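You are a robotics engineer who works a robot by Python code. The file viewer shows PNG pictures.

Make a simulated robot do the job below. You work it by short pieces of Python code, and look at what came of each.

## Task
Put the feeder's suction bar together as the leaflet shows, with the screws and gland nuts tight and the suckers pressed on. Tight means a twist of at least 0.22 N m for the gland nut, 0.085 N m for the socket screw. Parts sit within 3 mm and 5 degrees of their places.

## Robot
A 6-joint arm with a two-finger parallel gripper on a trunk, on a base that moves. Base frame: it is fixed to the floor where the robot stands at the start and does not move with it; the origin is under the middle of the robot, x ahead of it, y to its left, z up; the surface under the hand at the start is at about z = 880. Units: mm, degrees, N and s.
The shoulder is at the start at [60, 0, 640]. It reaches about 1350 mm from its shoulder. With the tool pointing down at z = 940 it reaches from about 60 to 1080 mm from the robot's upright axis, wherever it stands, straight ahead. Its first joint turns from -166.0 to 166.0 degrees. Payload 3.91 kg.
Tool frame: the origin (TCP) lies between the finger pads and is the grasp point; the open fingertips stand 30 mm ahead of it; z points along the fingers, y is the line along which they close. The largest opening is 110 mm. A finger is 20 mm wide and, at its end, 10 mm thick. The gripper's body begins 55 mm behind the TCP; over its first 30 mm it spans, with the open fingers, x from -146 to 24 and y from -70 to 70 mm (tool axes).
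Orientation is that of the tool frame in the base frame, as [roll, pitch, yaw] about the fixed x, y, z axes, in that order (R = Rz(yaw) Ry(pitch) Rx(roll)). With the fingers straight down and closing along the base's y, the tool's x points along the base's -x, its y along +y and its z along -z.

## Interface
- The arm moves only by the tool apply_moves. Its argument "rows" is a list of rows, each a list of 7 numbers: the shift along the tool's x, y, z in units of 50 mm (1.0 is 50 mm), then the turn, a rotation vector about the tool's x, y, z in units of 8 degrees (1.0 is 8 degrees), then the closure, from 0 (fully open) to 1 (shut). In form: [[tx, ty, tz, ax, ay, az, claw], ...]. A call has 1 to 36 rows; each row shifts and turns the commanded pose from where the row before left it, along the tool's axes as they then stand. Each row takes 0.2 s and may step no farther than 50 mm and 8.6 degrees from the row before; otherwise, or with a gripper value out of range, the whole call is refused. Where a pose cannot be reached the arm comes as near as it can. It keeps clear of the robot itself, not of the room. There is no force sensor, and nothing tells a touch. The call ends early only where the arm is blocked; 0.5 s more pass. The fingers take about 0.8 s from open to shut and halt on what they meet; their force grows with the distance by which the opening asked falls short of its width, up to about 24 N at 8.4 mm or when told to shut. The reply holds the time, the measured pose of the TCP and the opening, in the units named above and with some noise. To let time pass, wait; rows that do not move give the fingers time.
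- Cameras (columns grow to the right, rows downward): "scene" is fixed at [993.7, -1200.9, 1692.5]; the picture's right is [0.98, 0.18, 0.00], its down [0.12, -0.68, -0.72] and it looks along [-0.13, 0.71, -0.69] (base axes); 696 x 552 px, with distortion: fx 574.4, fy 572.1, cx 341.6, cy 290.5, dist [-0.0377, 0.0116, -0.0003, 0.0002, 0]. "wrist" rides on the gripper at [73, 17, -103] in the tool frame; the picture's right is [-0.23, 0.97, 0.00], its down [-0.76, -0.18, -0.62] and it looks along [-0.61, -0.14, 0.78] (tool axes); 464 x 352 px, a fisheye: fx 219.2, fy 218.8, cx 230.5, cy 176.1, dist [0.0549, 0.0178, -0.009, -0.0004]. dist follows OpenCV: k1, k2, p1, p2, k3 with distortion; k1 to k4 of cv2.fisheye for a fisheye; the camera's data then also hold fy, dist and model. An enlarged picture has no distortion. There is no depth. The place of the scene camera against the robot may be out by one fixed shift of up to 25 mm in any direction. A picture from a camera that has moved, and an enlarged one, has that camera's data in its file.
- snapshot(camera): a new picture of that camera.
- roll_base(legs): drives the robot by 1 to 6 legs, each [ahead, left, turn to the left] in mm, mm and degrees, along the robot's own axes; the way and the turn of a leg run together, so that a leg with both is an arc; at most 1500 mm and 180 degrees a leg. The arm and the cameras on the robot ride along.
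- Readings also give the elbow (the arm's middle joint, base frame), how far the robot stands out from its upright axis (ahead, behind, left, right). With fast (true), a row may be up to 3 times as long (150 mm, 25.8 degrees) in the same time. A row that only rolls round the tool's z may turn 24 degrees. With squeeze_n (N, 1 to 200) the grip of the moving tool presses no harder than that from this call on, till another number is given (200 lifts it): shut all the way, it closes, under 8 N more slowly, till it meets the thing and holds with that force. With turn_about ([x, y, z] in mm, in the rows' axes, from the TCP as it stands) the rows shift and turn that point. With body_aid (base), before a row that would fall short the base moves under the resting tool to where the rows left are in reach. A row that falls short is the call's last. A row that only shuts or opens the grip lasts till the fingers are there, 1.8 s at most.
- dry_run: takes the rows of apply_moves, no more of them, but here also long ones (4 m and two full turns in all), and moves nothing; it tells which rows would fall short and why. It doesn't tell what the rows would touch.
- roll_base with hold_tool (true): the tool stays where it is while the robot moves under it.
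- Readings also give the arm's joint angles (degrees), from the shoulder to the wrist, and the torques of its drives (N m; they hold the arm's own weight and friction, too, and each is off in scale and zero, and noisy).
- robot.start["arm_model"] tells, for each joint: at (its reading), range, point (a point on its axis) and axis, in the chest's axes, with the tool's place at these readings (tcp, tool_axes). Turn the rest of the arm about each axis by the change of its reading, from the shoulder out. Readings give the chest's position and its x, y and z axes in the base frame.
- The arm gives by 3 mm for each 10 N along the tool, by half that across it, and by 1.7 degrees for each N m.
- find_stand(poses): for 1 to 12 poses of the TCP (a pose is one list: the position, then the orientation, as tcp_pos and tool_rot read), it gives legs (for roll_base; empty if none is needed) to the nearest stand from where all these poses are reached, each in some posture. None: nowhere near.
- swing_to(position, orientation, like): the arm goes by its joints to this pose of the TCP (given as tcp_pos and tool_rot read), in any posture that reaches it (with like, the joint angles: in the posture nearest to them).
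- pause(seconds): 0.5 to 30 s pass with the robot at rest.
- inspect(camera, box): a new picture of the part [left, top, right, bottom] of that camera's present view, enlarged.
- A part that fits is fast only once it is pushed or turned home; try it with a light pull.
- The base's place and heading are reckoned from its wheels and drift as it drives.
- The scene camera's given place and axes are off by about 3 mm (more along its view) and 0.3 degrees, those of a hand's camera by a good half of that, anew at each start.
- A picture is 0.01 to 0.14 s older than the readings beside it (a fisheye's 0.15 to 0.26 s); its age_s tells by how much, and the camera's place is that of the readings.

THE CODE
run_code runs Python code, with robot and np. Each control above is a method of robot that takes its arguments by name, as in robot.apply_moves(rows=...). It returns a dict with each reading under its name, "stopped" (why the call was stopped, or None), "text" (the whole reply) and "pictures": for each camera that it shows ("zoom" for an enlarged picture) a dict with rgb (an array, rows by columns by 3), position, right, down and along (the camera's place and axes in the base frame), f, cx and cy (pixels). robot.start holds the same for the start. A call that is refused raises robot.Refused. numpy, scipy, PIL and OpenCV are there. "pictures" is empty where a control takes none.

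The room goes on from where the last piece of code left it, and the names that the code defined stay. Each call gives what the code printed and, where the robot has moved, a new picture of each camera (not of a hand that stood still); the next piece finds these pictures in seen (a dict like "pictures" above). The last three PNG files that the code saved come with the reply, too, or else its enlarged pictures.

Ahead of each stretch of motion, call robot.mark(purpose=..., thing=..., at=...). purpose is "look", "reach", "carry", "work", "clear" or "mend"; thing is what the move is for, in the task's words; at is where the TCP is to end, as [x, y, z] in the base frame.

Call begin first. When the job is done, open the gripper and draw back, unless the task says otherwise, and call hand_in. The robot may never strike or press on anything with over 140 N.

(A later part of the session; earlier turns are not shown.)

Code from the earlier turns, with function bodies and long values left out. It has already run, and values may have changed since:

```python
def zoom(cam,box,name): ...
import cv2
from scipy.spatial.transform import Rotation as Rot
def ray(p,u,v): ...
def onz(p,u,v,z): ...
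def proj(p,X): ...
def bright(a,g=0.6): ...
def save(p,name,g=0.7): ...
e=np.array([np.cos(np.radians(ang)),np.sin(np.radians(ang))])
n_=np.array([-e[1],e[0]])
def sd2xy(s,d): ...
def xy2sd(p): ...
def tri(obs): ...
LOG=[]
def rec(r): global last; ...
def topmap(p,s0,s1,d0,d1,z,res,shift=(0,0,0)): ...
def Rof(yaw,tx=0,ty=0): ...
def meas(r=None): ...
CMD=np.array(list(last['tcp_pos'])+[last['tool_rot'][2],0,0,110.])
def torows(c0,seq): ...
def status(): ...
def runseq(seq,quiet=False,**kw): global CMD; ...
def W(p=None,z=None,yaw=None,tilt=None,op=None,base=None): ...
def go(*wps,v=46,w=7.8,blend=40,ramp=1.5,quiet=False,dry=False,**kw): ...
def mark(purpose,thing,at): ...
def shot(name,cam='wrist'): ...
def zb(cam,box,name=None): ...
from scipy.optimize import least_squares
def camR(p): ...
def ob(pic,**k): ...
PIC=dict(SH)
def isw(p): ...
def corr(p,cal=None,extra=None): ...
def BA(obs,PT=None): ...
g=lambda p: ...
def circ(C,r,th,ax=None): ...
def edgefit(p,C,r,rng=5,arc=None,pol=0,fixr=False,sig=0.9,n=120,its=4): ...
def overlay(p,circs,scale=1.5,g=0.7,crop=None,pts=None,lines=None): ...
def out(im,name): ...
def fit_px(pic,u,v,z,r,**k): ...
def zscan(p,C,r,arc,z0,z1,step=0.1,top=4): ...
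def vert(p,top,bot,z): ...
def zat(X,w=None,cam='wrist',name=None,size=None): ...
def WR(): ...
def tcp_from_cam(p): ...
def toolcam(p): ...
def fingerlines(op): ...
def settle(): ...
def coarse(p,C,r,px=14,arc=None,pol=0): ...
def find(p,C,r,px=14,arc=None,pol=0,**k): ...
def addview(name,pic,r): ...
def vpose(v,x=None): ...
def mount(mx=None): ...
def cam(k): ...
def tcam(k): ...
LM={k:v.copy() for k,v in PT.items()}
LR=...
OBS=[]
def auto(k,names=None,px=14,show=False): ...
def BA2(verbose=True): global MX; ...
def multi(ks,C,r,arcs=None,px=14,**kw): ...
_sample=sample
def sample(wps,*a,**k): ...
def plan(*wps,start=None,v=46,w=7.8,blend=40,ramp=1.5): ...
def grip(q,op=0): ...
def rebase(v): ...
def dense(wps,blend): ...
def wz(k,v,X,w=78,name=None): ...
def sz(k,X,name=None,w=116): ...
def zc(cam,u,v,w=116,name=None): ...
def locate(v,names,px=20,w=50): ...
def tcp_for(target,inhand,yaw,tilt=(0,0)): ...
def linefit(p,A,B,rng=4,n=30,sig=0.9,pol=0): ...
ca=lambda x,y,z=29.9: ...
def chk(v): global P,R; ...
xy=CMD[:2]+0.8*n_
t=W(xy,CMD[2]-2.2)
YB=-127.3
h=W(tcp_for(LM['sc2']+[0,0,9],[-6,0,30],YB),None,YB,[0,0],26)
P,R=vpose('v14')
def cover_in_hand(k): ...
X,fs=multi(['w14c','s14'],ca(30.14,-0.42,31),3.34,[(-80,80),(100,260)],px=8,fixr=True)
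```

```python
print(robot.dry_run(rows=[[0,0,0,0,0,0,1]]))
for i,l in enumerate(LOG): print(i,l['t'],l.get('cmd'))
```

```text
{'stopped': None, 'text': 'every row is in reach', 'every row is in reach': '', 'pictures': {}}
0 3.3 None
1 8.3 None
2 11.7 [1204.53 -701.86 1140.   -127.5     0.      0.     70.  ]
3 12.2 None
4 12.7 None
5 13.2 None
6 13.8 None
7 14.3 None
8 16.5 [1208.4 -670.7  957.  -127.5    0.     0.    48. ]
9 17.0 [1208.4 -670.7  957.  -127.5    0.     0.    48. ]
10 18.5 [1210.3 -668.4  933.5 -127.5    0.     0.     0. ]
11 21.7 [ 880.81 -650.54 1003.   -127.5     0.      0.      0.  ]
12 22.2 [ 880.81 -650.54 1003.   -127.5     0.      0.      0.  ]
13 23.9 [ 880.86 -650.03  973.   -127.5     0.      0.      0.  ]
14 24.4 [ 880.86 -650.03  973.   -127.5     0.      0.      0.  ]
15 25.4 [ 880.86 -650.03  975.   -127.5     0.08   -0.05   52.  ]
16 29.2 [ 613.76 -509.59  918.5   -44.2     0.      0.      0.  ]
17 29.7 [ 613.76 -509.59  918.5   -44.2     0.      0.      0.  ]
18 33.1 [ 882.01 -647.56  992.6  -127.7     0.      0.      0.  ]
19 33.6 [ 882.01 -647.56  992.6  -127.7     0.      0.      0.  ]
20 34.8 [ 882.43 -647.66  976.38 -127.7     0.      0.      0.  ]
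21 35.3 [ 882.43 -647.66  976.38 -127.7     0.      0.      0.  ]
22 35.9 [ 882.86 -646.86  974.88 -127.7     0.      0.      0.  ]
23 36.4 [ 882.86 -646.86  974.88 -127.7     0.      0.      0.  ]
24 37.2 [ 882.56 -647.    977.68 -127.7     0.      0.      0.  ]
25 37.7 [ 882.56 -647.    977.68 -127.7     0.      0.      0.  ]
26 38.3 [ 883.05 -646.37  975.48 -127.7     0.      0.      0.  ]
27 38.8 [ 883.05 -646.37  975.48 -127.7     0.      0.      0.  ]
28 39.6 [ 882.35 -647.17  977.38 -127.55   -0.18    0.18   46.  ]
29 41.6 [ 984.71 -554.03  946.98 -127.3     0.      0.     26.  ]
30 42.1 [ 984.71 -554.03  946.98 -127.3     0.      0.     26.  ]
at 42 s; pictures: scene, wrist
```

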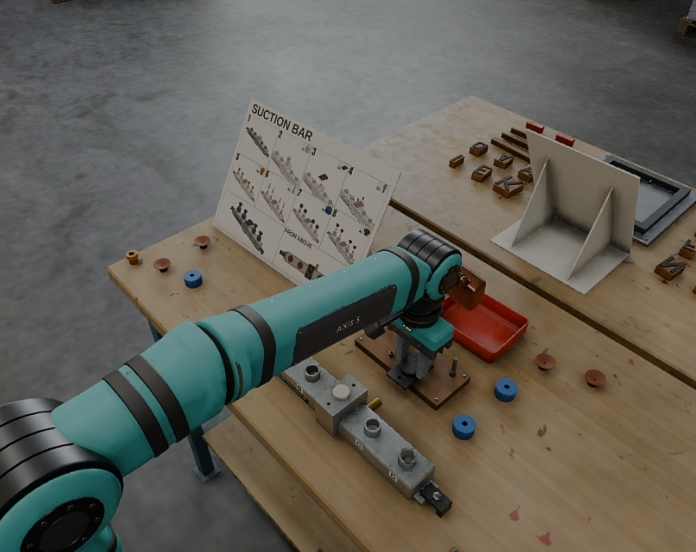

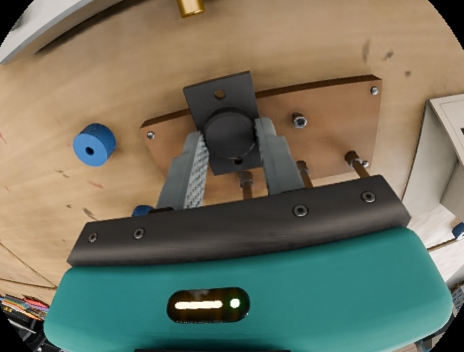

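```python
def Tm(c):
    T=np.eye(4);T[:3,:3]=Rof(*c[3:6]).as_matrix();T[:3,3]=c[:3];return T
L=lambda i:LOG[i]['cmd']
def mod(c,p=None,t=None,dy=0):
    c=c.copy()
    if p is not None:c[:3]=p
    if t is not None:c[4:6]=t
    c[3]+=dy;return c
c0=np.array([1195.9,-1028.5,1238.2,-129.3,0,0,0])
steps=[(c0,L(2),'v3'),(L(2),L(8),'v4'),(mod(L(8),[1204.52,-671.41,955.61]),L(10),'v5'),(L(10),L(11),'v6'),
(mod(L(11),[880.66,-651.33,1006.13],[-0.18,0.22]),L(13),'v7'),(mod(L(13),None,[0.08,-0.05]),L(16),'v8'),
(mod(L(16),[614.41,-506.53,916.11],[-0.1,0]),L(18),'v9'),(mod(L(18),[883.23,-648.27,993.88]),L(20),'v10'),(L(20),L(22),'v11'),(L(22),L(24),'v12'),(L(24),L(26),'v13'),
(mod(L(26),L(26)[:3]+[-0.7,-0.8,1.2],[-0.18,0.18],0.15),L(29),'v14')]
CH={'v2':np.eye(4)};T=np.eye(4)
for a,b,v in steps: T=T@np.linalg.inv(Tm(a))@Tm(b);CH[v]=T
def res0(x,pr=False):
    T0=Tm(c0+np.r_[x,0]);o=[]
    for v,T in CH.items():
        P,R=vpose(v);A=T0@T;dp=P-A[:3,3];dr=np.degrees(Rot.from_matrix(R@A[:3,:3].T).as_rotvec())
        if pr: print(v,'ds dd dz',np.r_[dp[:2]@e,dp[:2]@n_,dp[2]],'rot s d z',np.r_[dr[:2]@e,dr[:2]@n_,dr[2]])
        o+=list(dp/1.0)+list(dr/0.2)
    return np.array(o)
s=least_squares(res0,np.zeros(6));print(s.x);res0(s.x,True)
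A=Tm(c0+np.r_[s.x,0])@CH['v14'];print(A[:3,3],Rot.from_matrix(A[:3,:3]).as_euler('xyz',degrees=True))
```

```text
[-1.87  0.15  1.75 -0.04 -0.17  0.26]
v2 ds dd dz [ 0.71  0.55 -0.92] rot s d z [ 0.19 -0.01  0.03]
v3 ds dd dz [ 2.83 -1.13  0.01] rot s d z [-0.03 -0.01 -0.1 ]
v4 ds dd dz [-0.67 -0.31 -2.09] rot s d z [ 0.15 -0.1  -0.06]
v5 ds dd dz [-0.96 -0.43 -0.26] rot s d z [ 0.11 -0.03 -0.04]
v6 ds dd dz [-0.44 -1.8  -0.42] rot s d z [-0.03 -0.07 -0.06]
v7 ds dd dz [ 0.21 -1.2   2.03] rot s d z [ 0.25  0.04 -0.04]
v8 ds dd dz [-1.64  0.91 -2.93] rot s d z [ 0.01 -0.18 -0.07]
v9 ds dd dz [-0.1   1.31 -1.19] rot s d z [-0.14 -0.09  0.19]
v10 ds dd dz [0.1  0.66 0.6 ] rot s d z [-0.18 -0.07  0.18]
v11 ds dd dz [ 0.13 -0.24  2.09] rot s d z [-0.18 -0.07  0.2 ]
v12 ds dd dz [-0.32 -0.06  1.01] rot s d z [-0.17 -0.09  0.2 ]
v13 ds dd dz [-0.43  0.12  1.45] rot s d z [-0.23 -0.08  0.2 ]
v14 ds dd dz [0.59 1.63 0.62] rot s d z [ 0.22  0.1  -0.13]
[ 985.29 -554.7   947.47] [ 179.95    0.23 -127.49]
at 42 s; pictures: none, as the robot has not moved
```

```python
def sample(wps,v=46,w=7.8,blend=40,ramp=1.5):
    # as before, but the opening steps once: narrowing only well after the earlier waypoint is passed
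    idx=[np.r_[q[:6],i] for i,q in enumerate(wps)]
    seq=_sample(idx,v,w,blend,ramp);u=seq[:,6].copy();ops=[q[6] for q in wps];seq[:,6]=ops[0]
    for i in range(1,len(ops)):
        if ops[i]!=ops[i-1]:
            k=int(np.argmax(u>i-1+0.25))+(2 if ops[i]<ops[i-1] else 0)
            seq[min(k,len(seq)-1):,6]=ops[i]
    return seq
def rebase(v,rot=0.6):
    P,R=vpose(v);dr=np.degrees(Rot.from_matrix(R@Rof(*CMD[3:6]).as_matrix().T).as_rotvec())
    print('rebase',P-CMD[:3],dr);CMD[:3]=P;CMD[4:6]+=rot*dr[:2];CMD[3]+=rot*dr[2]
rebase('v14')
yw=-127.24-0.7;IH=np.array([3.8,0.03,33.3])
h=W(tcp_for([*LM['bore'][:2],955+6],IH,yw),None,yw,[0,0],0);print(h)
mark('mend','cover',h)
CMD[6]=0
go(W(z=1012),W(h[:2],1012,yw,[0,0]),h,blend=[45,12],quiet=True);settle();status()
def chk(v,zt=33.3,fh=(30.75,-0.3),rh=(-23.1,0.37)):
    global P,R
    wz('w%s'%v,'v%s'%v,CMD[:3]-[0,0,30],150);sz('s%s'%v,LM['bore']+[0,0,10],name='b.png')
    P,R=locate('v%s'%v,['A','B','C','D'])
    wz('w%sh'%v,'v%s'%v,ca(*fh,zt),50)
    X,fs=multi(['w%sh'%v,'s%s'%v],ca(*fh,zt),3.34,[(-80,80),(100,260)],px=6,fixr=True)
    print('front hole rel',X-LM['hF'],xy2sd(X)-xy2sd(LM['hF']),'in hand',R.T@(X-P))
    pw=cam('w%s'%v);fb=find(pw,ca(*rh,zt),3.34,3,arc=(110,250),fixr=True);print('rear hole',xy2sd(onz(pw,*fb['uv'],X[2]))-xy2sd(LM['hR']))
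    ps=cam('s%s'%v)
    out(overlay(cam('w%sh'%v),[(LM['hF'],3.05),(X,3.34)],3,crop=(130,130,330,330)),'a.png')
chk(15)
```

```text
rebase [2.04 0.26 1.11] [ 0.45 -0.15 -0.33]
[ 882.88 -647.34  994.3  -127.94    0.      0.      0.  ]
t 44.4 tcp [ 881.  -648.6  994.6] sd [615.91 135.3 ] meas-cmd [-1.88 -1.26  0.3 ] rot [-0.08  0.06  0.34] open 35.4 stop None
   J [-8.3, -12.7, 0.0, 110.5, 0.0, 82.2, 6.6] T [1.17, -13.25, 0.32, -20.48, 0.03, -0.4, -0.01]
w15A ['A(r10.28 i0.97 d1.2)']
w15B ['B(r10.28 i0.88 d1.1)']
w15C ['C(r10.29 i0.79 d0.9)']
w15D ['D(r10.29 i0.83 d0.9)']
scene [-15.82  11.25   3.71  -0.07  -0.19   0.09] +- [1.46 1.38 1.42 0.1  0.09 0.08] 
mount [-1.43 -0.59 -2.14  0.03 -0.07  0.03] +- [0.32 0.18 0.43 0.05 0.1  0.07] rms 0.4078857393733164
  bad w2mid cRR [-3.01 -0.16]
v15 [ 881.73 -647.54  994.09] cmd [-1.15 -0.2  -0.21] [ 0.85  0.63 -0.39  0.02  0.01 -0.01] [ 179.96   -0.04 -127.62]
   w15h [ 863.21 -672.04  960.81] r 3.34 inl 0.83
   s15 [ 862.81 -671.21  960.81] r 3.34 inl 0.94
  tri [ 862.94 -672.18  962.08] [0.1, 0.1]
front hole rel [-1.17 -0.26 19.69] [-0.77 -0.92] in hand [30.97 -0.18 32.02]
rear hole [-1.05 -1.71]
at 44 s; pictures: scene, wrist, b.png, a.png
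```

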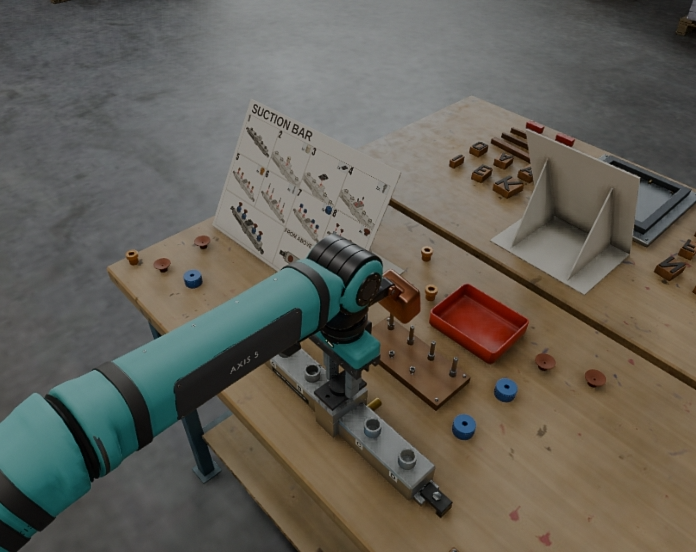

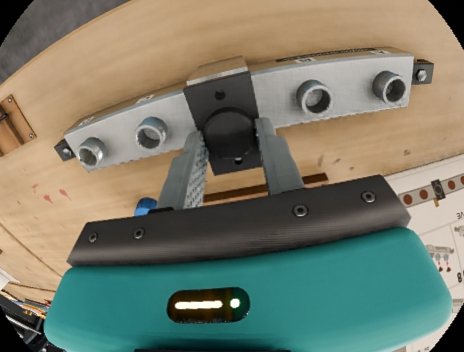

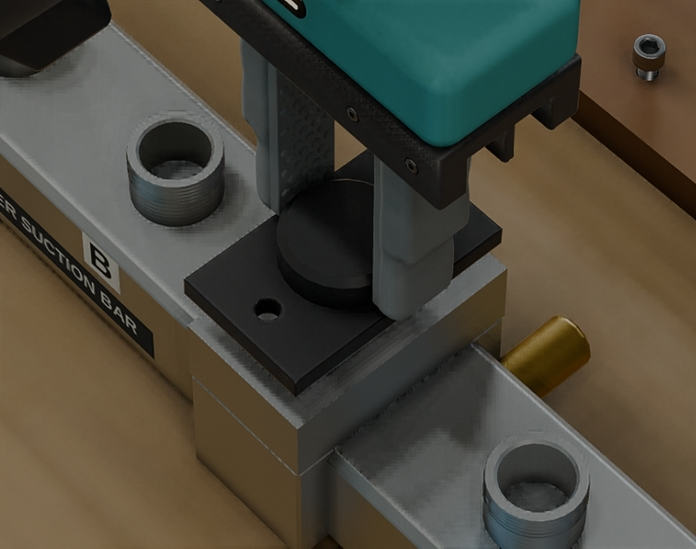

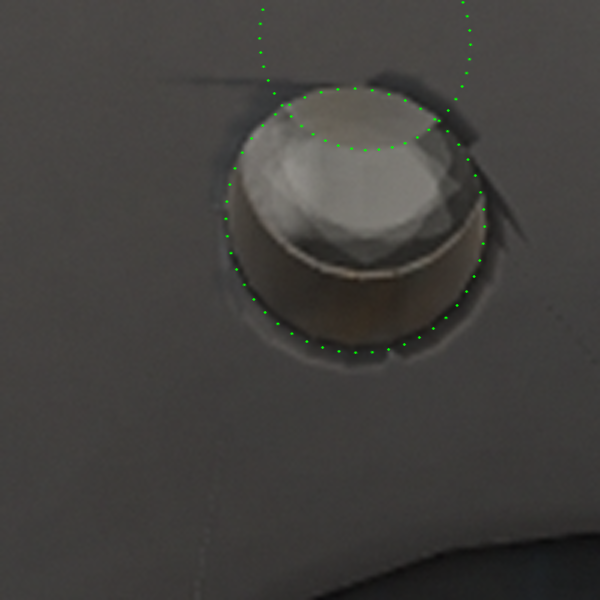

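```python
rebase('v15',0)
xy=CMD[:2]+1.0*e+1.3*n_
t=W(xy,CMD[2]-14.3)
mark('mend','cover',t)
go(W(xy,CMD[2]-2.5),t,v=7,blend=1.2,quiet=True);settle();status()
chk(16,32.7)
```

```text
rebase [-1.15 -0.2  -0.21] [-0.01  0.06  0.32]
t 46.0 tcp [ 884.2 -645.8  980.6] sd [616.74 139.47] meas-cmd [0.88 1.32 0.81] rot [-0.06 -0.08  0.14] open 35.4 stop None
   J [-8.3, -12.5, 0.0, 111.6, -0.1, 80.8, 6.7] T [0.98, -11.56, 0.36, -19.02, 0.21, -0.49, -0.05]
w16A ['A(r10.27 i0.98 d1.1)']
w16B ['B(r10.27 i0.92 d1.0)']
w16C ['C(r10.27 i0.79 d0.9)']
w16D ['D(r10.28 i0.85 d1.0)']
scene [-15.76  11.31   3.66  -0.06  -0.18   0.08] +- [1.45 1.38 1.41 0.1  0.09 0.08] 
mount [-1.43 -0.59 -2.15  0.03 -0.07  0.03] +- [0.32 0.18 0.43 0.05 0.1  0.07] rms 0.40183475930123397
  bad w2mid cRR [-3.01 -0.16]
v16 [ 883.11 -646.6   981.36] cmd [-0.21  0.52  1.58] [-0.48 -0.41 -0.43  0.    0.01  0.07] [-179.91    0.02 -127.66]
   w16h [ 864.42 -671.19  948.65] r 3.34 inl 0.89
   s16 [ 864.5  -670.9   948.65] r 3.34 inl 0.89
  tri [ 864.45 -671.15  948.89] [0.12, 0.12]
front hole rel [0.3  0.72 6.44] [-0.2   0.76] in hand [30.85 -0.18 32.46]
rear hole [-0.42  0.61]
at 46 s; pictures: scene, wrist, b.png, a.png
```

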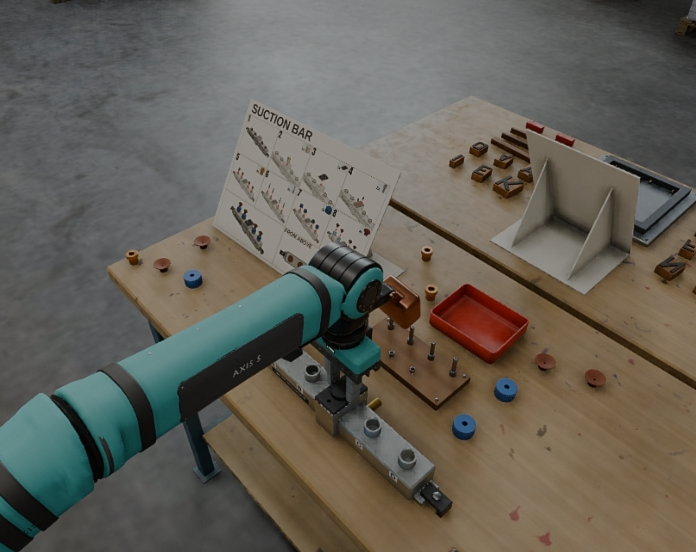

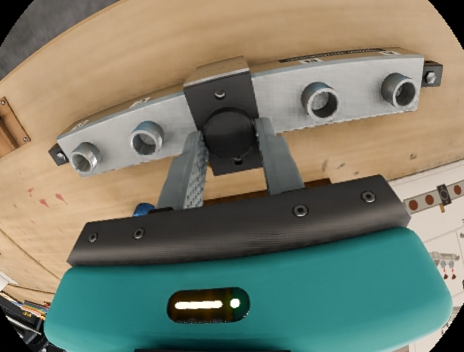

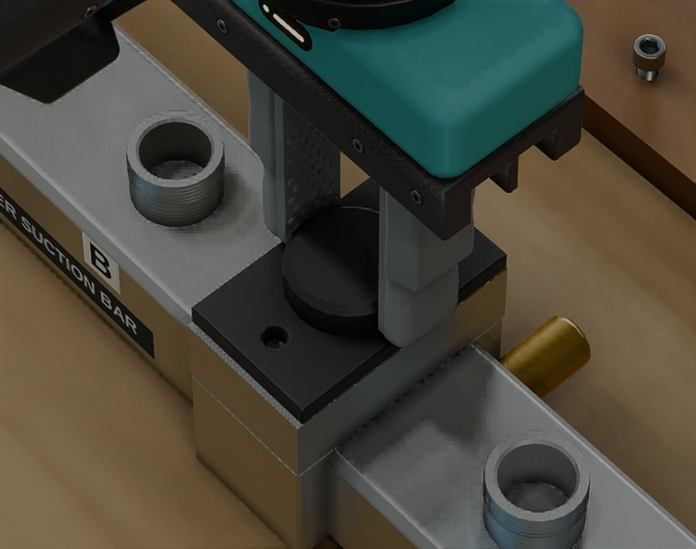

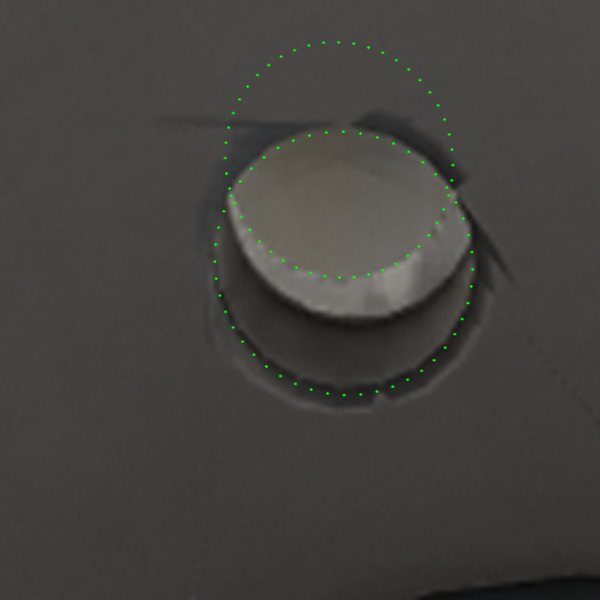

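```python
t=W(CMD[:2]-0.95*n_+0.3*e,CMD[2]+0.5)
mark('mend','cover',t)
runseq([t],quiet=True);settle();status()
chk(17,32.7)
```

```text
t 46.7 tcp [ 883.2 -648.8  982.3] sd [617.78 136.48] meas-cmd [ 0.22 -0.74  2.01] rot [-0.06 -0.08  0.34] open 35.4 stop None
   J [-8.2, -12.6, 0.0, 111.7, -0.1, 80.8, 6.5] T [1.93, -12.59, 0.35, -17.73, 0.05, -0.12, -0.02]
w17A ['A(r10.27 i0.98 d0.2)']
w17B ['B(r10.28 i0.92 d0.4)']
w17C ['C(r10.29 i0.78 d0.9)']
w17D ['D(r10.30 i0.87 d1.3)']
scene [-15.64  11.32   3.62  -0.06  -0.18   0.08] +- [1.44 1.37 1.4  0.1  0.09 0.08] 
mount [-1.43 -0.6  -2.15  0.02 -0.07  0.03] +- [0.32 0.18 0.43 0.05 0.1  0.07] rms 0.39721973982045256
  bad w2mid cRR [-3.01 -0.16]
v17 [ 883.09 -647.57  981.43] cmd [0.11 0.49 1.15] [-0.28  0.46 -0.5   0.03  0.03  0.  ] [-179.97    0.03 -127.6 ]
   w17h [ 864.41 -672.16  948.72] r 3.34 inl 0.87
   s17 [ 864.47 -672.03  948.72] r 3.34 inl 0.94
  tri [ 864.44 -672.13  948.8 ] [0.06, 0.06]
front hole rel [ 0.26 -0.21  6.29] [ 0.33 -0.01] in hand [30.86 -0.19 32.62]
rear hole [ 0.06 -0.  ]
at 47 s; pictures: scene, wrist, b.png, a.png
```

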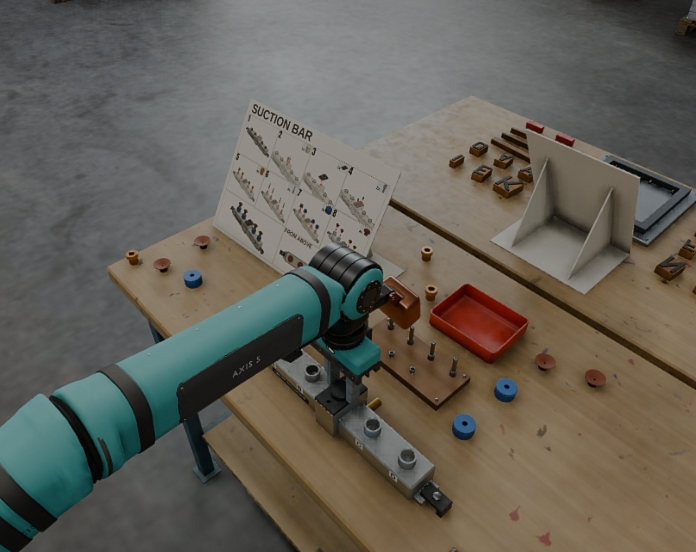

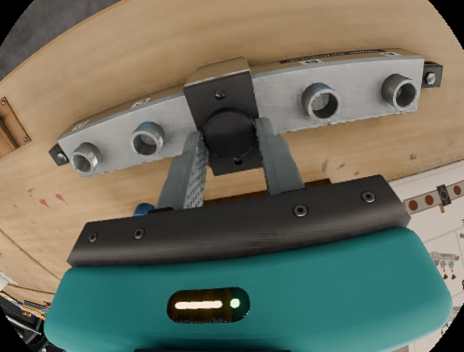

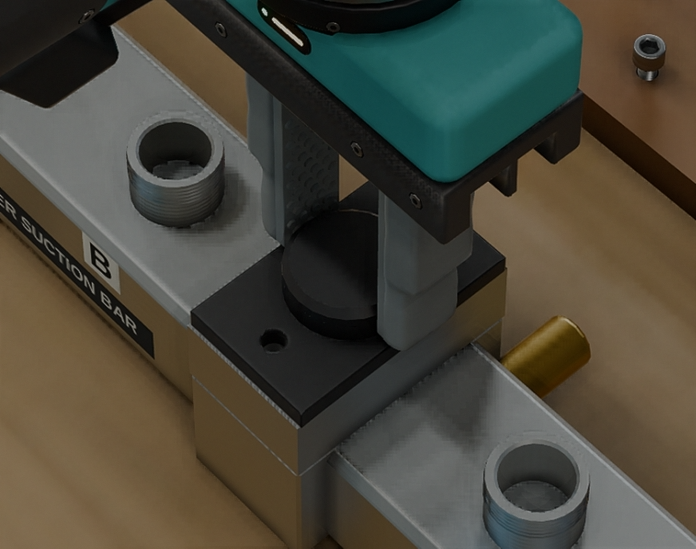

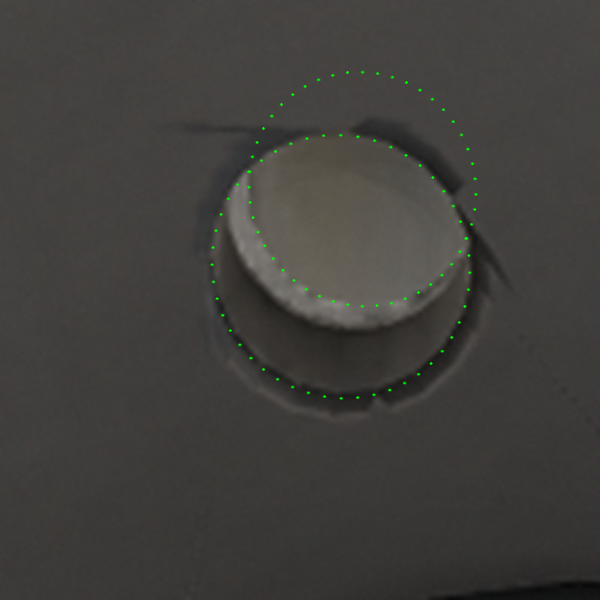

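```python
CMD[:3]+=[0.1,0.4,0.0]
mark('clear','cover',W(z=1010))
runseq(grip(CMD,48),quiet=True)
h=W(tcp_for(LM['sc2']+[0,0,9],[-6,0,30],YB)-[1.0,0,0],None,YB,[0,0],26)
mark('reach','socket screw',W(h[:2],932.5))
s1=plan(W(z=1012),W(h[:2],1005,YB,[0,0],26),h,blend=[15,35]);print(s1[:,[2,6]].T)
runseq(s1,quiet=True);settle();status()
wz('w18','v18',LM['sc2'],70,name='a.png');sz('s18',LM['sc2']+[0,0,10],name='b.png')
wz('w18b','v18',LM['sc1'],50);sz('s18c',LM['bore'],name='c.png')
```

```text
[[ 991.69 1011.03 1009.01 1006.99  991.2   958.53  947.12]
 [  48.     48.     48.     48.     26.     26.     26.  ]]
t 49.8 tcp [ 982.6 -555.   947.9] sd [639.53 271.41] meas-cmd [-1.05 -0.84  0.78] rot [-0.16  0.12  0.  ] open 26.6 stop None
   J [-4.7, 0.5, 0.0, 102.4, 0.0, 77.0, 2.7] T [1.18, -26.49, 0.25, -19.71, 0.05, -0.33, 0.01]
at 50 s; pictures: scene, wrist, a.png, b.png, c.png
```

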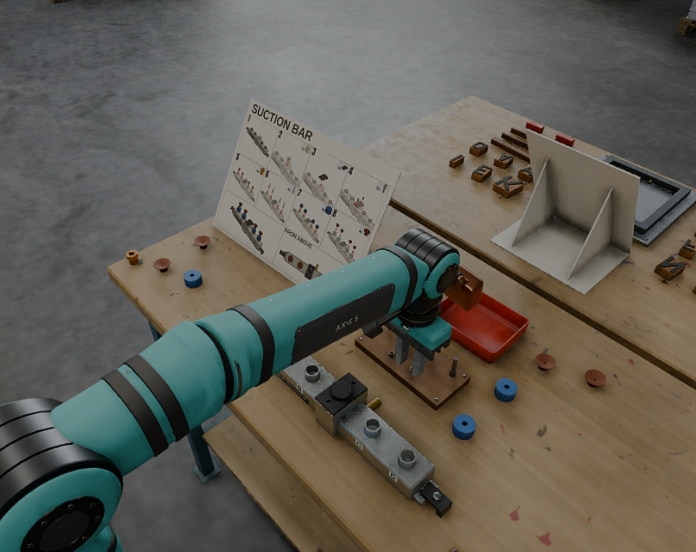

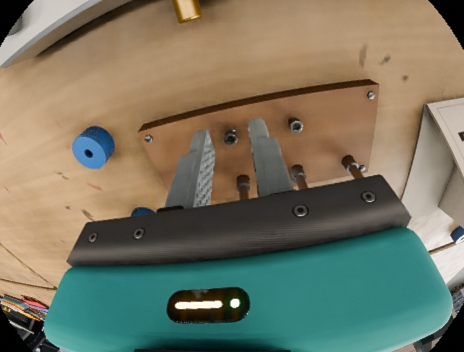

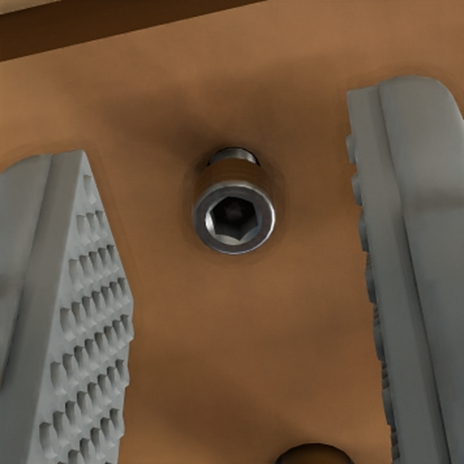

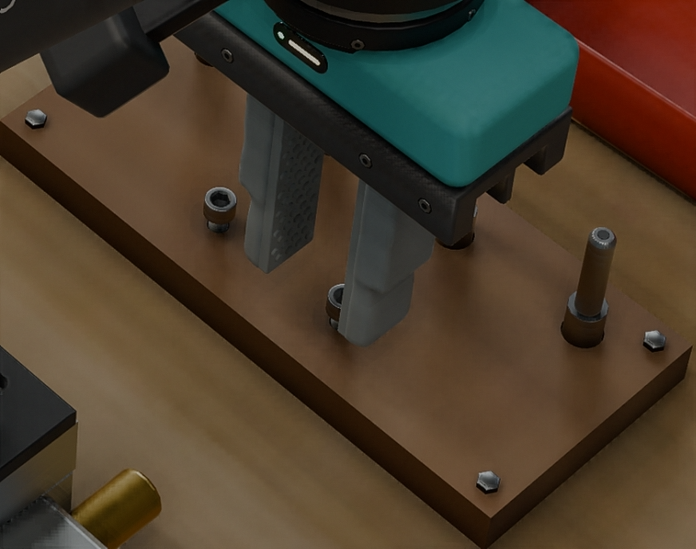

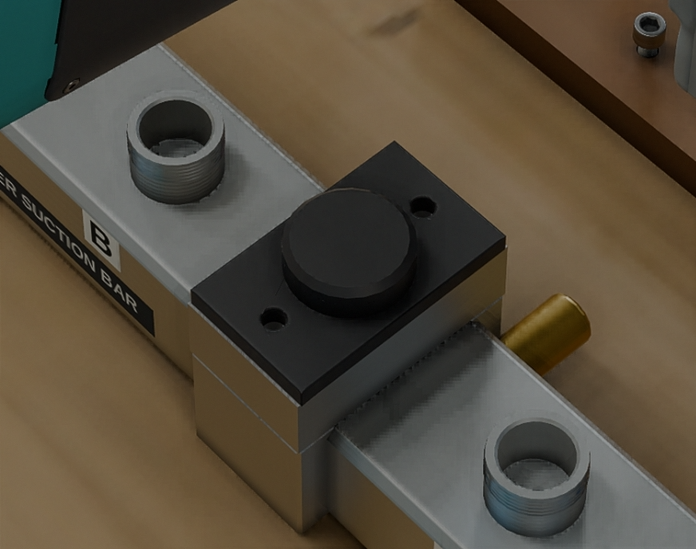

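```python
wz('w18n3','v18',LM['nut3'],56);auto('w18n3',['nut3']);
ims=[]
OBS[:]=[o for o in OBS if not(o[1] in('sc1','sc2') and o[0]=='s_plateL')]
for k,n in [('w18','sc2'),('w18b','sc1'),('s_plateL','sc1'),('s_plateL','sc2')]:
    p=cam(k);f=find(p,LM[n],4.9,12,arc=(70,290),rng=1.5);print(k,n,f['C'],f['r'],f['inl'])
    OBS.append((k,n,f['uv'],0.5));u,v=f['uv'];hw=60 if k[0]=='w' else 24
    if k=='w18b':hw=80
    im=overlay(p,[(f['C'],f['r'])],150/hw,crop=(u-hw,v-hw,u+hw,v+hw));ims.append(cv2.resize(im,(300,300)))
out(np.hstack(ims),'a.png')
BA2(False);P,R=vpose('v18');print(P,P-CMD[:3],LM['sc1'],LM['sc2'],'in hand',R.T@(LM['sc2']-P))
p=cam('s_plateL');print(zscan(p,LM['sc1'],5,(-40,40),895,907),zscan(p,LM['sc1'],3.2,(-40,40),890,901))
p=cam('w18');print(zscan(p,LM['sc2'],5,(-40,40),895,907),zscan(p,LM['sc2'],3.2,(-40,40),890,901))
```

```text
w18n3 ['nut3(r18.00 i0.90 d0.8)']
w18 sc2 [ 988.31 -550.05  908.12] 4.8216009947852205 0.8767123287671232
w18b sc1 [ 948.28 -519.46  908.13] 4.689959764692846 0.9315068493150684
s_plateL sc1 [ 948.33 -519.27  908.13] 4.672138297286212 1.0
s_plateL sc2 [ 988.26 -552.35  908.12] 4.871622908186496 0.547945205479452
scene [-15.52  11.16   3.51  -0.05  -0.18   0.09] +- [1.43 1.34 1.39 0.1  0.08 0.07] 
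mount [-1.42 -0.63 -2.12  0.02 -0.08  0.01] +- [0.32 0.18 0.43 0.05 0.1  0.07] rms 0.5590201469400123
  bad w2mid cRR [-3.   -0.16]
  bad s_plateL sc2 [ 1.05 -5.91]
[ 982.56 -554.05  947.87] [-1.08  0.11  0.75] [ 948.26 -519.09  907.71] [ 988.35 -549.67  907.7 ] in hand [-7.05 -1.94 40.17]
[(895.9, 10.0), (897.5, 16.7), (899.3, 9.6), (902.1, 56.9)] [(893.7, 10.8), (895.3, 27.7), (896.8, 15.2), (899.9, 73.0)]
[(898.3, 20.8), (899.3, 31.2), (900.1, 32.6), (902.3, 54.8)] [(895.4, 47.1), (896.2, 69.2), (897.1, 22.8), (898.5, 70.2)]
at 50 s; pictures: a.png
```

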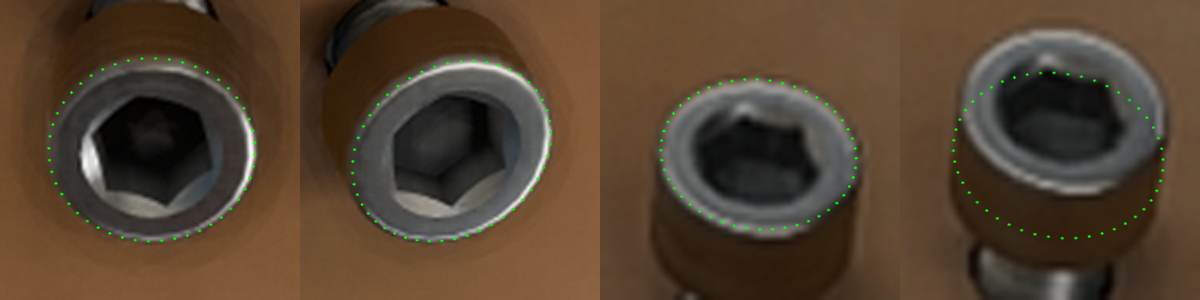

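```python
OBS[:]=[o for o in OBS if not(o[1]=='sc2' and o[0]=='s_plateL')]
p=cam('s_plateL');f=find(p,LM['sc2'],4.7,3,arc=(70,290),rng=1.5);print(f['C'],f['r'],f['inl']);OBS.append(('s_plateL','sc2',f['uv'],0.5))
OBS[:]=[o for o in OBS if not(o[0]=='w2mid' and o[1]=='cRR')]
BA2(False);P,R=vpose('v18');print(LM['sc2'],'in hand',R.T@(LM['sc2']-P))
rebase('v18')
g_=W(tcp_for(LM['sc2']+[0,0,0.3],[-6,0,24.3],YB),None,YB,[0,0]);print(g_-CMD)
mark('reach','socket screw',g_)
s1=plan(W(g_[:2],CMD[2]-4,YB,[0,0]),g_,v=9,blend=2)
runseq(np.vstack([s1,g_[None],grip(g_)]),quiet=True);settle();status()
wz('w19','v19',LM['sc2'],60,name='a.png');sz('s19',LM['sc2']+[0,0,10],name='b.png')
wz('w19b','v19',LM['sc1'],50);wz('w19n3','v19',LM['nut3'],56);auto('w19n3',['nut3'])
f=find(cam('w19b'),LM['sc1'],4.7,12,arc=(70,290),rng=1.5);print(f['r'],f['inl']);OBS.append(('w19b','sc1',f['uv'],0.5))
BA2(False);P,R=vpose('v19');print(P,P-CMD[:3],'in hand',R.T@(LM['sc2']-P))
```

```text
[ 988.22 -549.11  907.7 ] 4.669429788775123 1.0
scene [-15.74  11.25   3.52  -0.06  -0.19   0.09] +- [1.43 1.34 1.39 0.1  0.08 0.07] 
mount [-1.4  -0.61 -2.13  0.03 -0.08  0.02] +- [0.32 0.18 0.42 0.05 0.1  0.07] rms 0.3399271568087667
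[ 988.2  -549.77  908.33] in hand [-6.7  -1.84 39.42]
rebase [-0.94  0.23  0.63] [-0.08  0.04 -0.  ]
[  1.86  -0.61 -14.83   0.     0.05  -0.02   0.  ]
t 52.2 tcp [ 985.7 -554.7  932.4] sd [641.81 273.53] meas-cmd [ 1.14 -0.16 -0.53] rot [-0.08 -0.44  0.1 ] open 8.5 stop None
   J [-4.5, 0.7, 0.0, 103.8, -0.4, 75.2, 2.6] T [1.3, -25.95, 0.18, -19.75, 0.06, -0.35, -0.01]
w19n3 ['nut3(r18.04 i0.89 d0.9)']
4.68488277235938 0.958904109589041
scene [-15.83  11.26   3.59  -0.06  -0.19   0.09] +- [1.42 1.32 1.38 0.1  0.08 0.07] 
mount [-1.39 -0.61 -2.13  0.02 -0.08  0.02] +- [0.31 0.18 0.42 0.05 0.1  0.07] rms 0.3382329081489769
[ 985.45 -554.88  932.64] [ 0.89 -0.34 -0.3 ] in hand [-5.64  1.05 24.29]
at 52 s; pictures: scene, wrist, a.png, b.png
```

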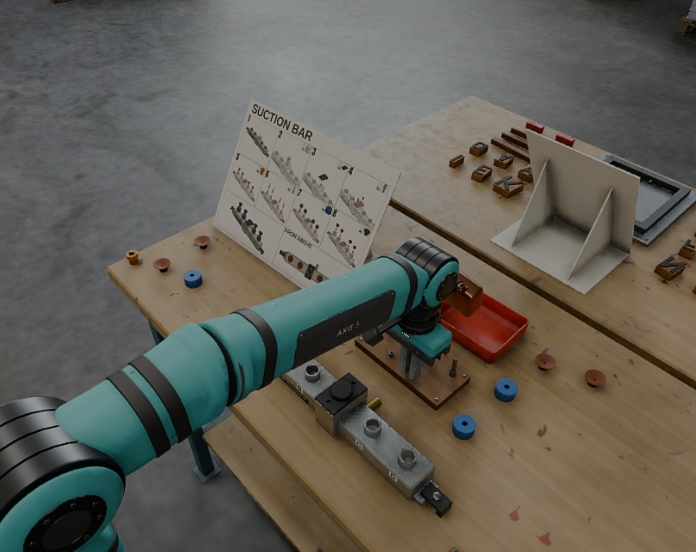

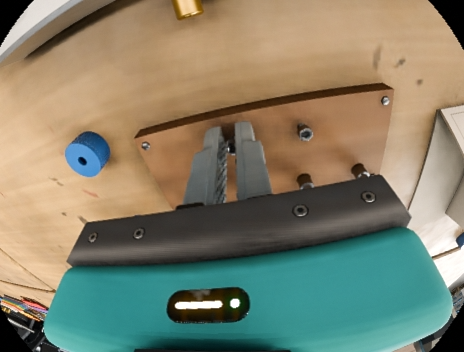

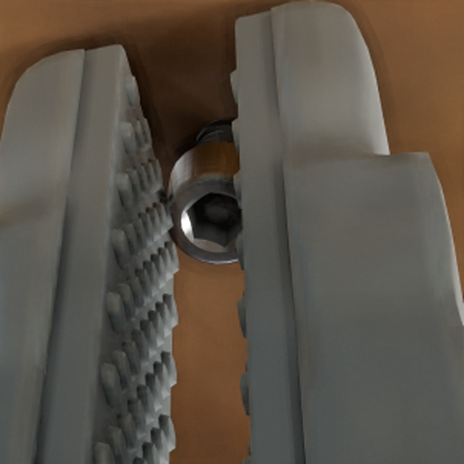

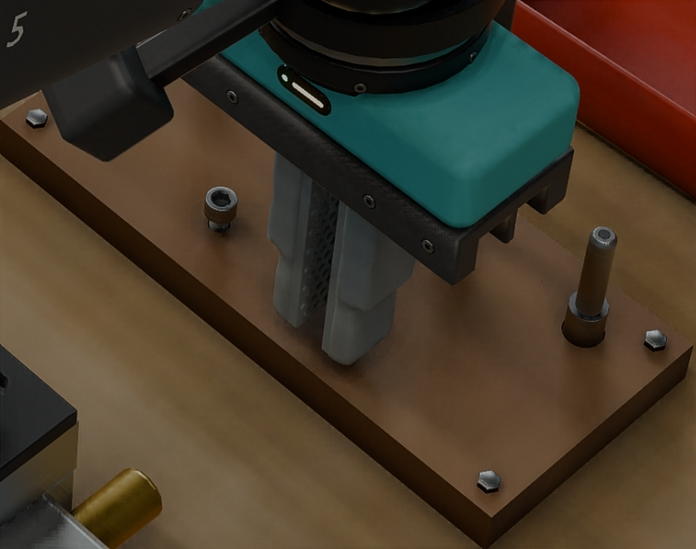

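```python
h=W(tcp_for([*LM['hF'][:2],979],[-5.7,0,24.3],YB),None,YB,[0,0]);print(h)
mark('carry','socket screw',h)
s1=plan(W(z=CMD[2]+25),v=12,ramp=1)
s1=s1[:-1]
s2=plan(W(z=1024),W(h[:2],1024),h,start=s1[-1],blend=[35,12],v=36,ramp=1.5)
runseq(np.vstack([s1,s2]),quiet=True);settle();status()
wz('w20','v20',LM['hF']+[0,0,16],60,name='a.png');sz('s20',LM['hF']+[0,0,16])
P,R=locate('v20',['A','B','C','D'])
out(overlay(PIC['s20'],[],4,g=0.55,crop=(270,190,430,350)),'b.png')
```

```text
[ 860.72 -676.5  1003.3  -127.3     0.      0.      0.  ]
t 55.5 tcp [ 862.  -676.9 1001.8] sd [618.06 101.28] meas-cmd [ 1.28 -0.4  -1.5 ] rot [-0.08 -0.44  0.1 ] open 8.5 stop None
   J [-8.8, -16.3, 0.0, 112.7, -0.4, 83.4, 6.9] T [1.21, -9.52, 0.18, -20.28, 0.03, -0.43, 0.0]
w20A ['A(r10.30 i0.97 d0.8)']
w20B ['B(r10.28 i0.88 d0.7)']
w20C ['C(r10.29 i0.88 d1.1)']
w20D ['D(r10.31 i0.82 d1.4)']
scene [-15.63  11.3    3.59  -0.06  -0.18   0.09] +- [1.41 1.31 1.37 0.1  0.08 0.07] 
mount [-1.41 -0.63 -2.14  0.01 -0.08  0.03] +- [0.31 0.18 0.42 0.05 0.1  0.07] rms 0.3358475727851609
v20 [ 861.46 -676.95 1000.88] cmd [ 0.74 -0.45 -2.42] [-0.35 -0.16 -0.67 -0.01 -0.   -0.09] [-179.64    0.17 -127.3 ]
at 56 s; pictures: scene, wrist, a.png, b.png
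```

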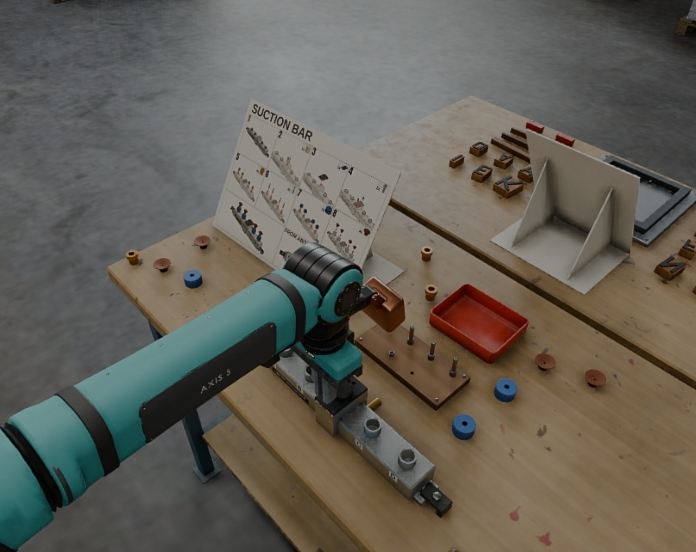

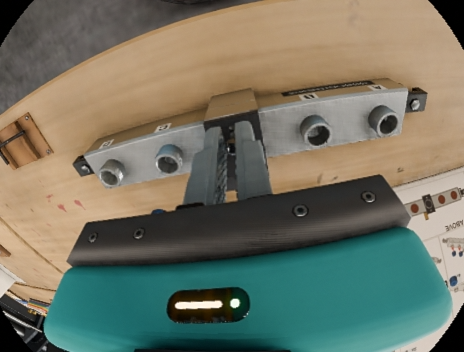

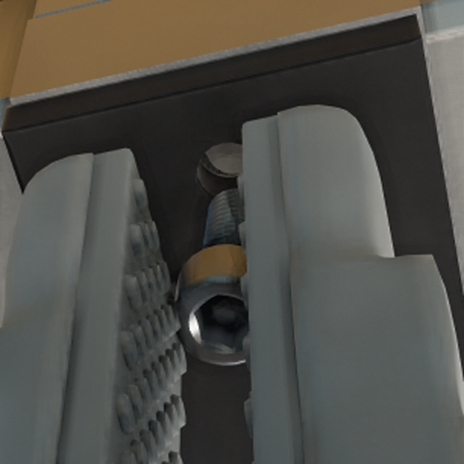

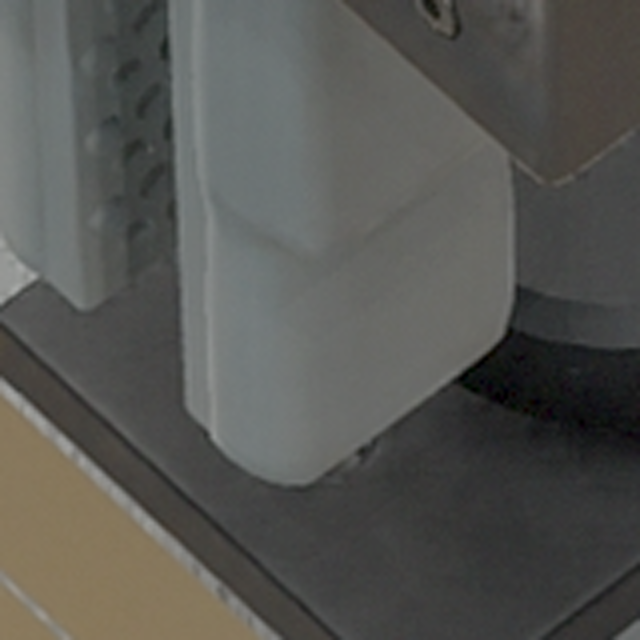

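```python
wz('w20z','v20',LM['hF']+[0,0,20],40);p=cam('w20z');print(p['f'])
zt=24.3
f=find(p,ca(-5.7,0,zt),4.7,10,arc=[(-150,0)],rng=2,fixr=True);f2=find(p,ca(-5.7,0,zt),4.7,10,arc=[(0,150)],rng=2,fixr=True)
print(R.T@(f['C']-P),f['inl'],R.T@(f2['C']-P),f2['inl'])
H_=f['C'] if f['inl']>f2['inl'] else f2['C'];zax=R[:,2]
im=overlay(p,[(H_,4.7),(H_+5.7*zax,5),(H_+21.2*zax,3),(LM['hF']+[0.25,-0.2,6.2],3.34)],2,g=0.6)
im0=cv2.resize(bright(p['rgb'],0.55),None,fx=2,fy=2,interpolation=cv2.INTER_CUBIC)
out(np.hstack([im0[:,250:650],im[:,250:650]]),'a.png')
```

```text
1730.9
[-6.49 -0.95 24.31] 0.22 [-5.91 -0.54 24.3 ] 0.5
at 56 s; pictures: a.png
```

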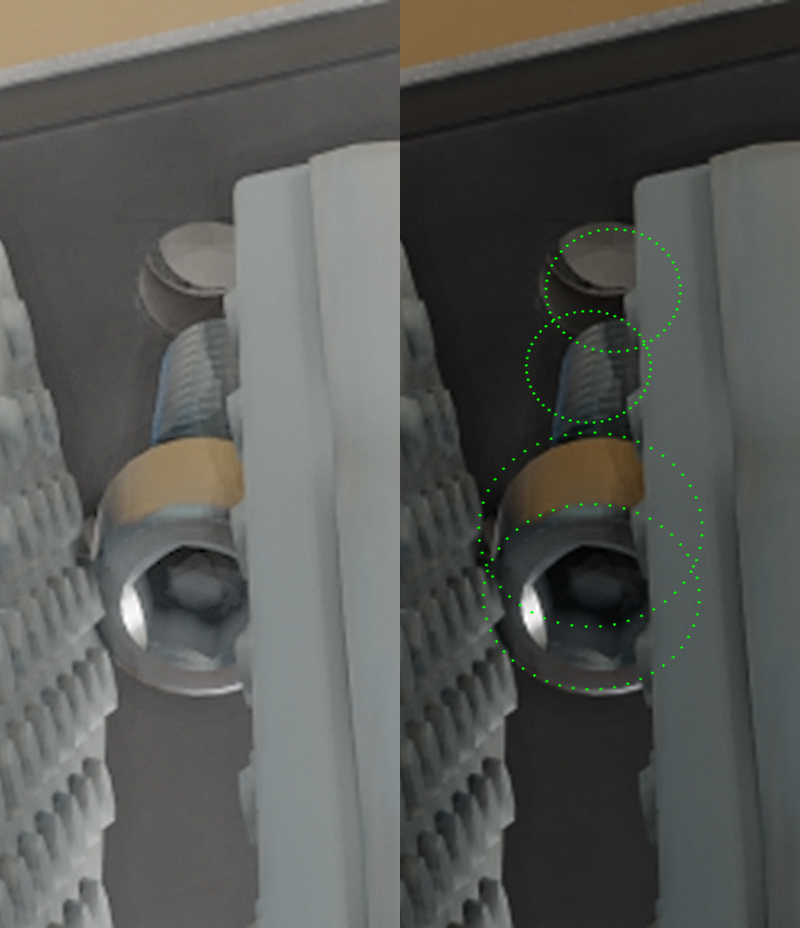

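```python
def gridcrop(p,box,scale,g=0.6,step=10):
    x0,y0,x1,y1=box
    im=cv2.resize(bright(p['rgb'],g)[y0:y1,x0:x1],None,fx=scale,fy=scale,interpolation=cv2.INTER_CUBIC).copy()
    for x in range((x0//step+1)*step,x1,step):
        X=int((x-x0+0.5)*scale);cv2.line(im,(X,0),(X,6),(255,255,0))
        if x%(2*step)==0: cv2.putText(im,str(x),(X-10,18),0,0.35,(255,255,0))
    for y in range((y0//step+1)*step,y1,step):
        Y=int((y-y0+0.5)*scale);cv2.line(im,(0,Y),(6,Y),(255,255,0))
        if y%(2*step)==0: cv2.putText(im,str(y),(8,Y+4),0,0.35,(255,255,0))
    return im
out(gridcrop(p,(150,100,270,360),4),'a.png')
```

```text
at 56 s; pictures: a.png
```

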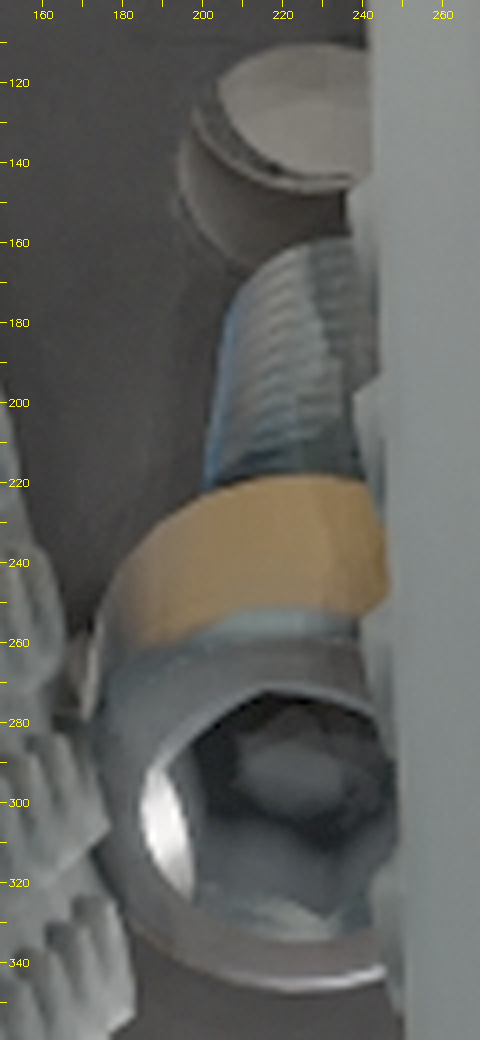

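```python
def revfit(items,T0,fixz=True,tilt0=(0,0),tsig=5,free=None):
    """items: (camera, kind, h, r, pixel points); axis from T along a=(ax,ay,+-1); kind c: circle at h, s: side line"""
    sg=1 if T0[2]<500 else -1
    def f(x):
        T=np.array([x[0],x[1],T0[2] if fixz else x[4]]);a=np.array([x[2],x[3],sg]);a/=np.linalg.norm(a);o_=[]
        for p,kind,h,r,pts in items:
            for uv in pts:
                o,d=ray(p,*uv)
                if kind=='c':
                    C=T+h*a;X=o+d*((C-o)@a)/(d@a);o_.append((np.linalg.norm(X-C)-r)/0.06)
                else:
                    nn=np.cross(d,a);nn/=np.linalg.norm(nn);o_.append((abs((T-o)@nn)-r)/0.06)
        return np.r_[o_,(x[2:4]-tilt0)/np.radians(tsig),0 if fixz else (x[4]-T0[2])/3]
    s=least_squares(f,[T0[0],T0[1],*tilt0,T0[2]],loss='soft_l1');x=s.x
    a=np.array([x[2],x[3],sg]);a/=np.linalg.norm(a)
    return np.array([x[0],x[1],T0[2] if fixz else x[4]]),a,np.sqrt(np.mean(s.fun**2))*0.06
cp=lambda L,x0=150,y0=100,sc=4:[(x0+(x+0.5)/sc-0.5,y0+(y+0.5)/sc-0.5) for x,y in L]
tc=tcam('w20z')
for Ls in [14,15,16,18,20]:
    it=[(tc,'c',0,3.17,cp([(141,815),(150,770),(190,725),(250,689),(290,683),(350,692),(165,877),(200,912),(260,935),(310,939),(360,930)])),
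    (tc,'c',0.3,4.85,cp([(130,915),(180,962),(240,985),(300,993),(380,982)])),
    (tc,'c',6.0,5,cp([(105,605),(140,540),(200,497),(260,478),(310,474),(360,481)])),
    (tc,'s',0,2.95,cp([(202,480),(212,400),(222,330)])),
    (tc,'c',6+Ls-0.6,2.95,cp([(232,300),(260,263),(300,242),(345,237)]))]
    T,a,r_=revfit(it,np.array([-6,0,24.3]));print(Ls,T,np.degrees(a[:2]),r_,'tip',T+a*(6+Ls))
tc=cam('w20z');print(find(tc,LM['hF']+[0.25,-0.2,6.2],3.34,5,arc=(0,140),fixr=True)['C']-LM['hF'])
```

```text
14 [-6.54 -0.51 24.3 ] [2.73 5.04] 0.15091656163240905 tip [-5.59  1.24 44.2 ]
15 [-6.46 -0.45 24.3 ] [0.81 4.23] 0.10471130862760349 tip [-6.16  1.1  45.24]
16 [-6.38 -0.4  24.3 ] [-0.86  3.54] 0.08158490051609821 tip [-6.71  0.96 46.26]
18 [-6.29 -0.41 24.3 ] [-3.47  2.69] 0.09145035026486147 tip [-7.75  0.72 48.23]
20 [-6.22 -0.42 24.3 ] [-5.61  1.98] 0.12664513226804686 tip [-8.77  0.48 50.16]
[ 0.09 -0.67  6.2 ]
at 56 s; pictures: none, as the robot has not moved
```

```python
TIP=np.array([-6.7,0.96,46.26]);AX=np.array([np.radians(-0.7),np.radians(3.2),1]);AX/=np.linalg.norm(AX)
def upright(yaw,ax):
    a=Rof(yaw).apply(ax);v=np.cross(a,[0,0,-1.]);return np.degrees(v/np.linalg.norm(v)*np.arcsin(np.linalg.norm(v)))[:2]
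rebase('v20',0.7)
tl=upright(YB,AX);print(tl,Rof(YB,*tl).apply(AX))
HF=LM['hF'][:2]+0.12*e
h=W(tcp_for([*HF,950.3],TIP,YB,tl),None,YB,tl);print(h-CMD)
mark('carry','socket screw',h)
go(h,w=2,quiet=True);settle();status()
P,R=locate('v21',['A','B','C','D'])
wz('w21z','v21',P+R@[-6.5,0,35],40);p=cam('w21z')
tip=P+R@TIP;print('tip',tip,xy2sd(tip)-xy2sd(LM['hF']),'axis',np.degrees(R@AX)[:2])
im=overlay(p,[(tip+[0,0,0.6],2.95),(LM['hF']+[0.25,-0.2,6.2],3.34)],4,g=0.6,crop=(150,100,270,360))
out(np.hstack([gridcrop(p,(150,100,270,360),4),im]),'a.png')
```

```text
rebase [ 0.74 -0.45 -2.42] [-0.08 -0.39 -0.  ]
[-2.49 -2.12] [-0. -0. -1.]
[-2.17  1.02 -4.26  0.   -2.44 -1.85  0.  ]
t 57.2 tcp [ 860.2 -677.2  997.4] sd [616.82  99.95] meas-cmd [ 0.91 -1.28  0.78] rot [0.16 0.38 0.01] open 8.5 stop None
   J [-10.1, -16.0, 0.0, 112.9, -2.7, 84.2, 8.4] T [1.11, -9.62, 0.28, -20.02, -0.02, -0.31, -0.04]
w21A ['A(r10.24 i0.99 d0.4)']
w21B ['B(r10.23 i0.87 d0.4)']
w21C ['C(r10.23 i0.91 d0.4)']
w21D ['D(r10.20 i0.88 d0.5)']
scene [-15.72  11.37   3.55  -0.06  -0.18   0.08] +- [1.4  1.3  1.37 0.1  0.08 0.07] 
mount [-1.41 -0.62 -2.13  0.02 -0.08  0.03] +- [0.31 0.18 0.42 0.05 0.1  0.07] rms 0.3316049892159397
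v21 [ 859.42 -677.57  997.39] cmd [ 0.13 -1.64  0.77] [-0.26 -0.43  0.25 -0.01 -0.01  0.01] [-177.23   -0.77 -127.31]
tip [ 864.13 -673.51  951.06] [ 0.89 -1.32] axis [-0.38  0.2 ]
at 57 s; pictures: scene, wrist, a.png
```

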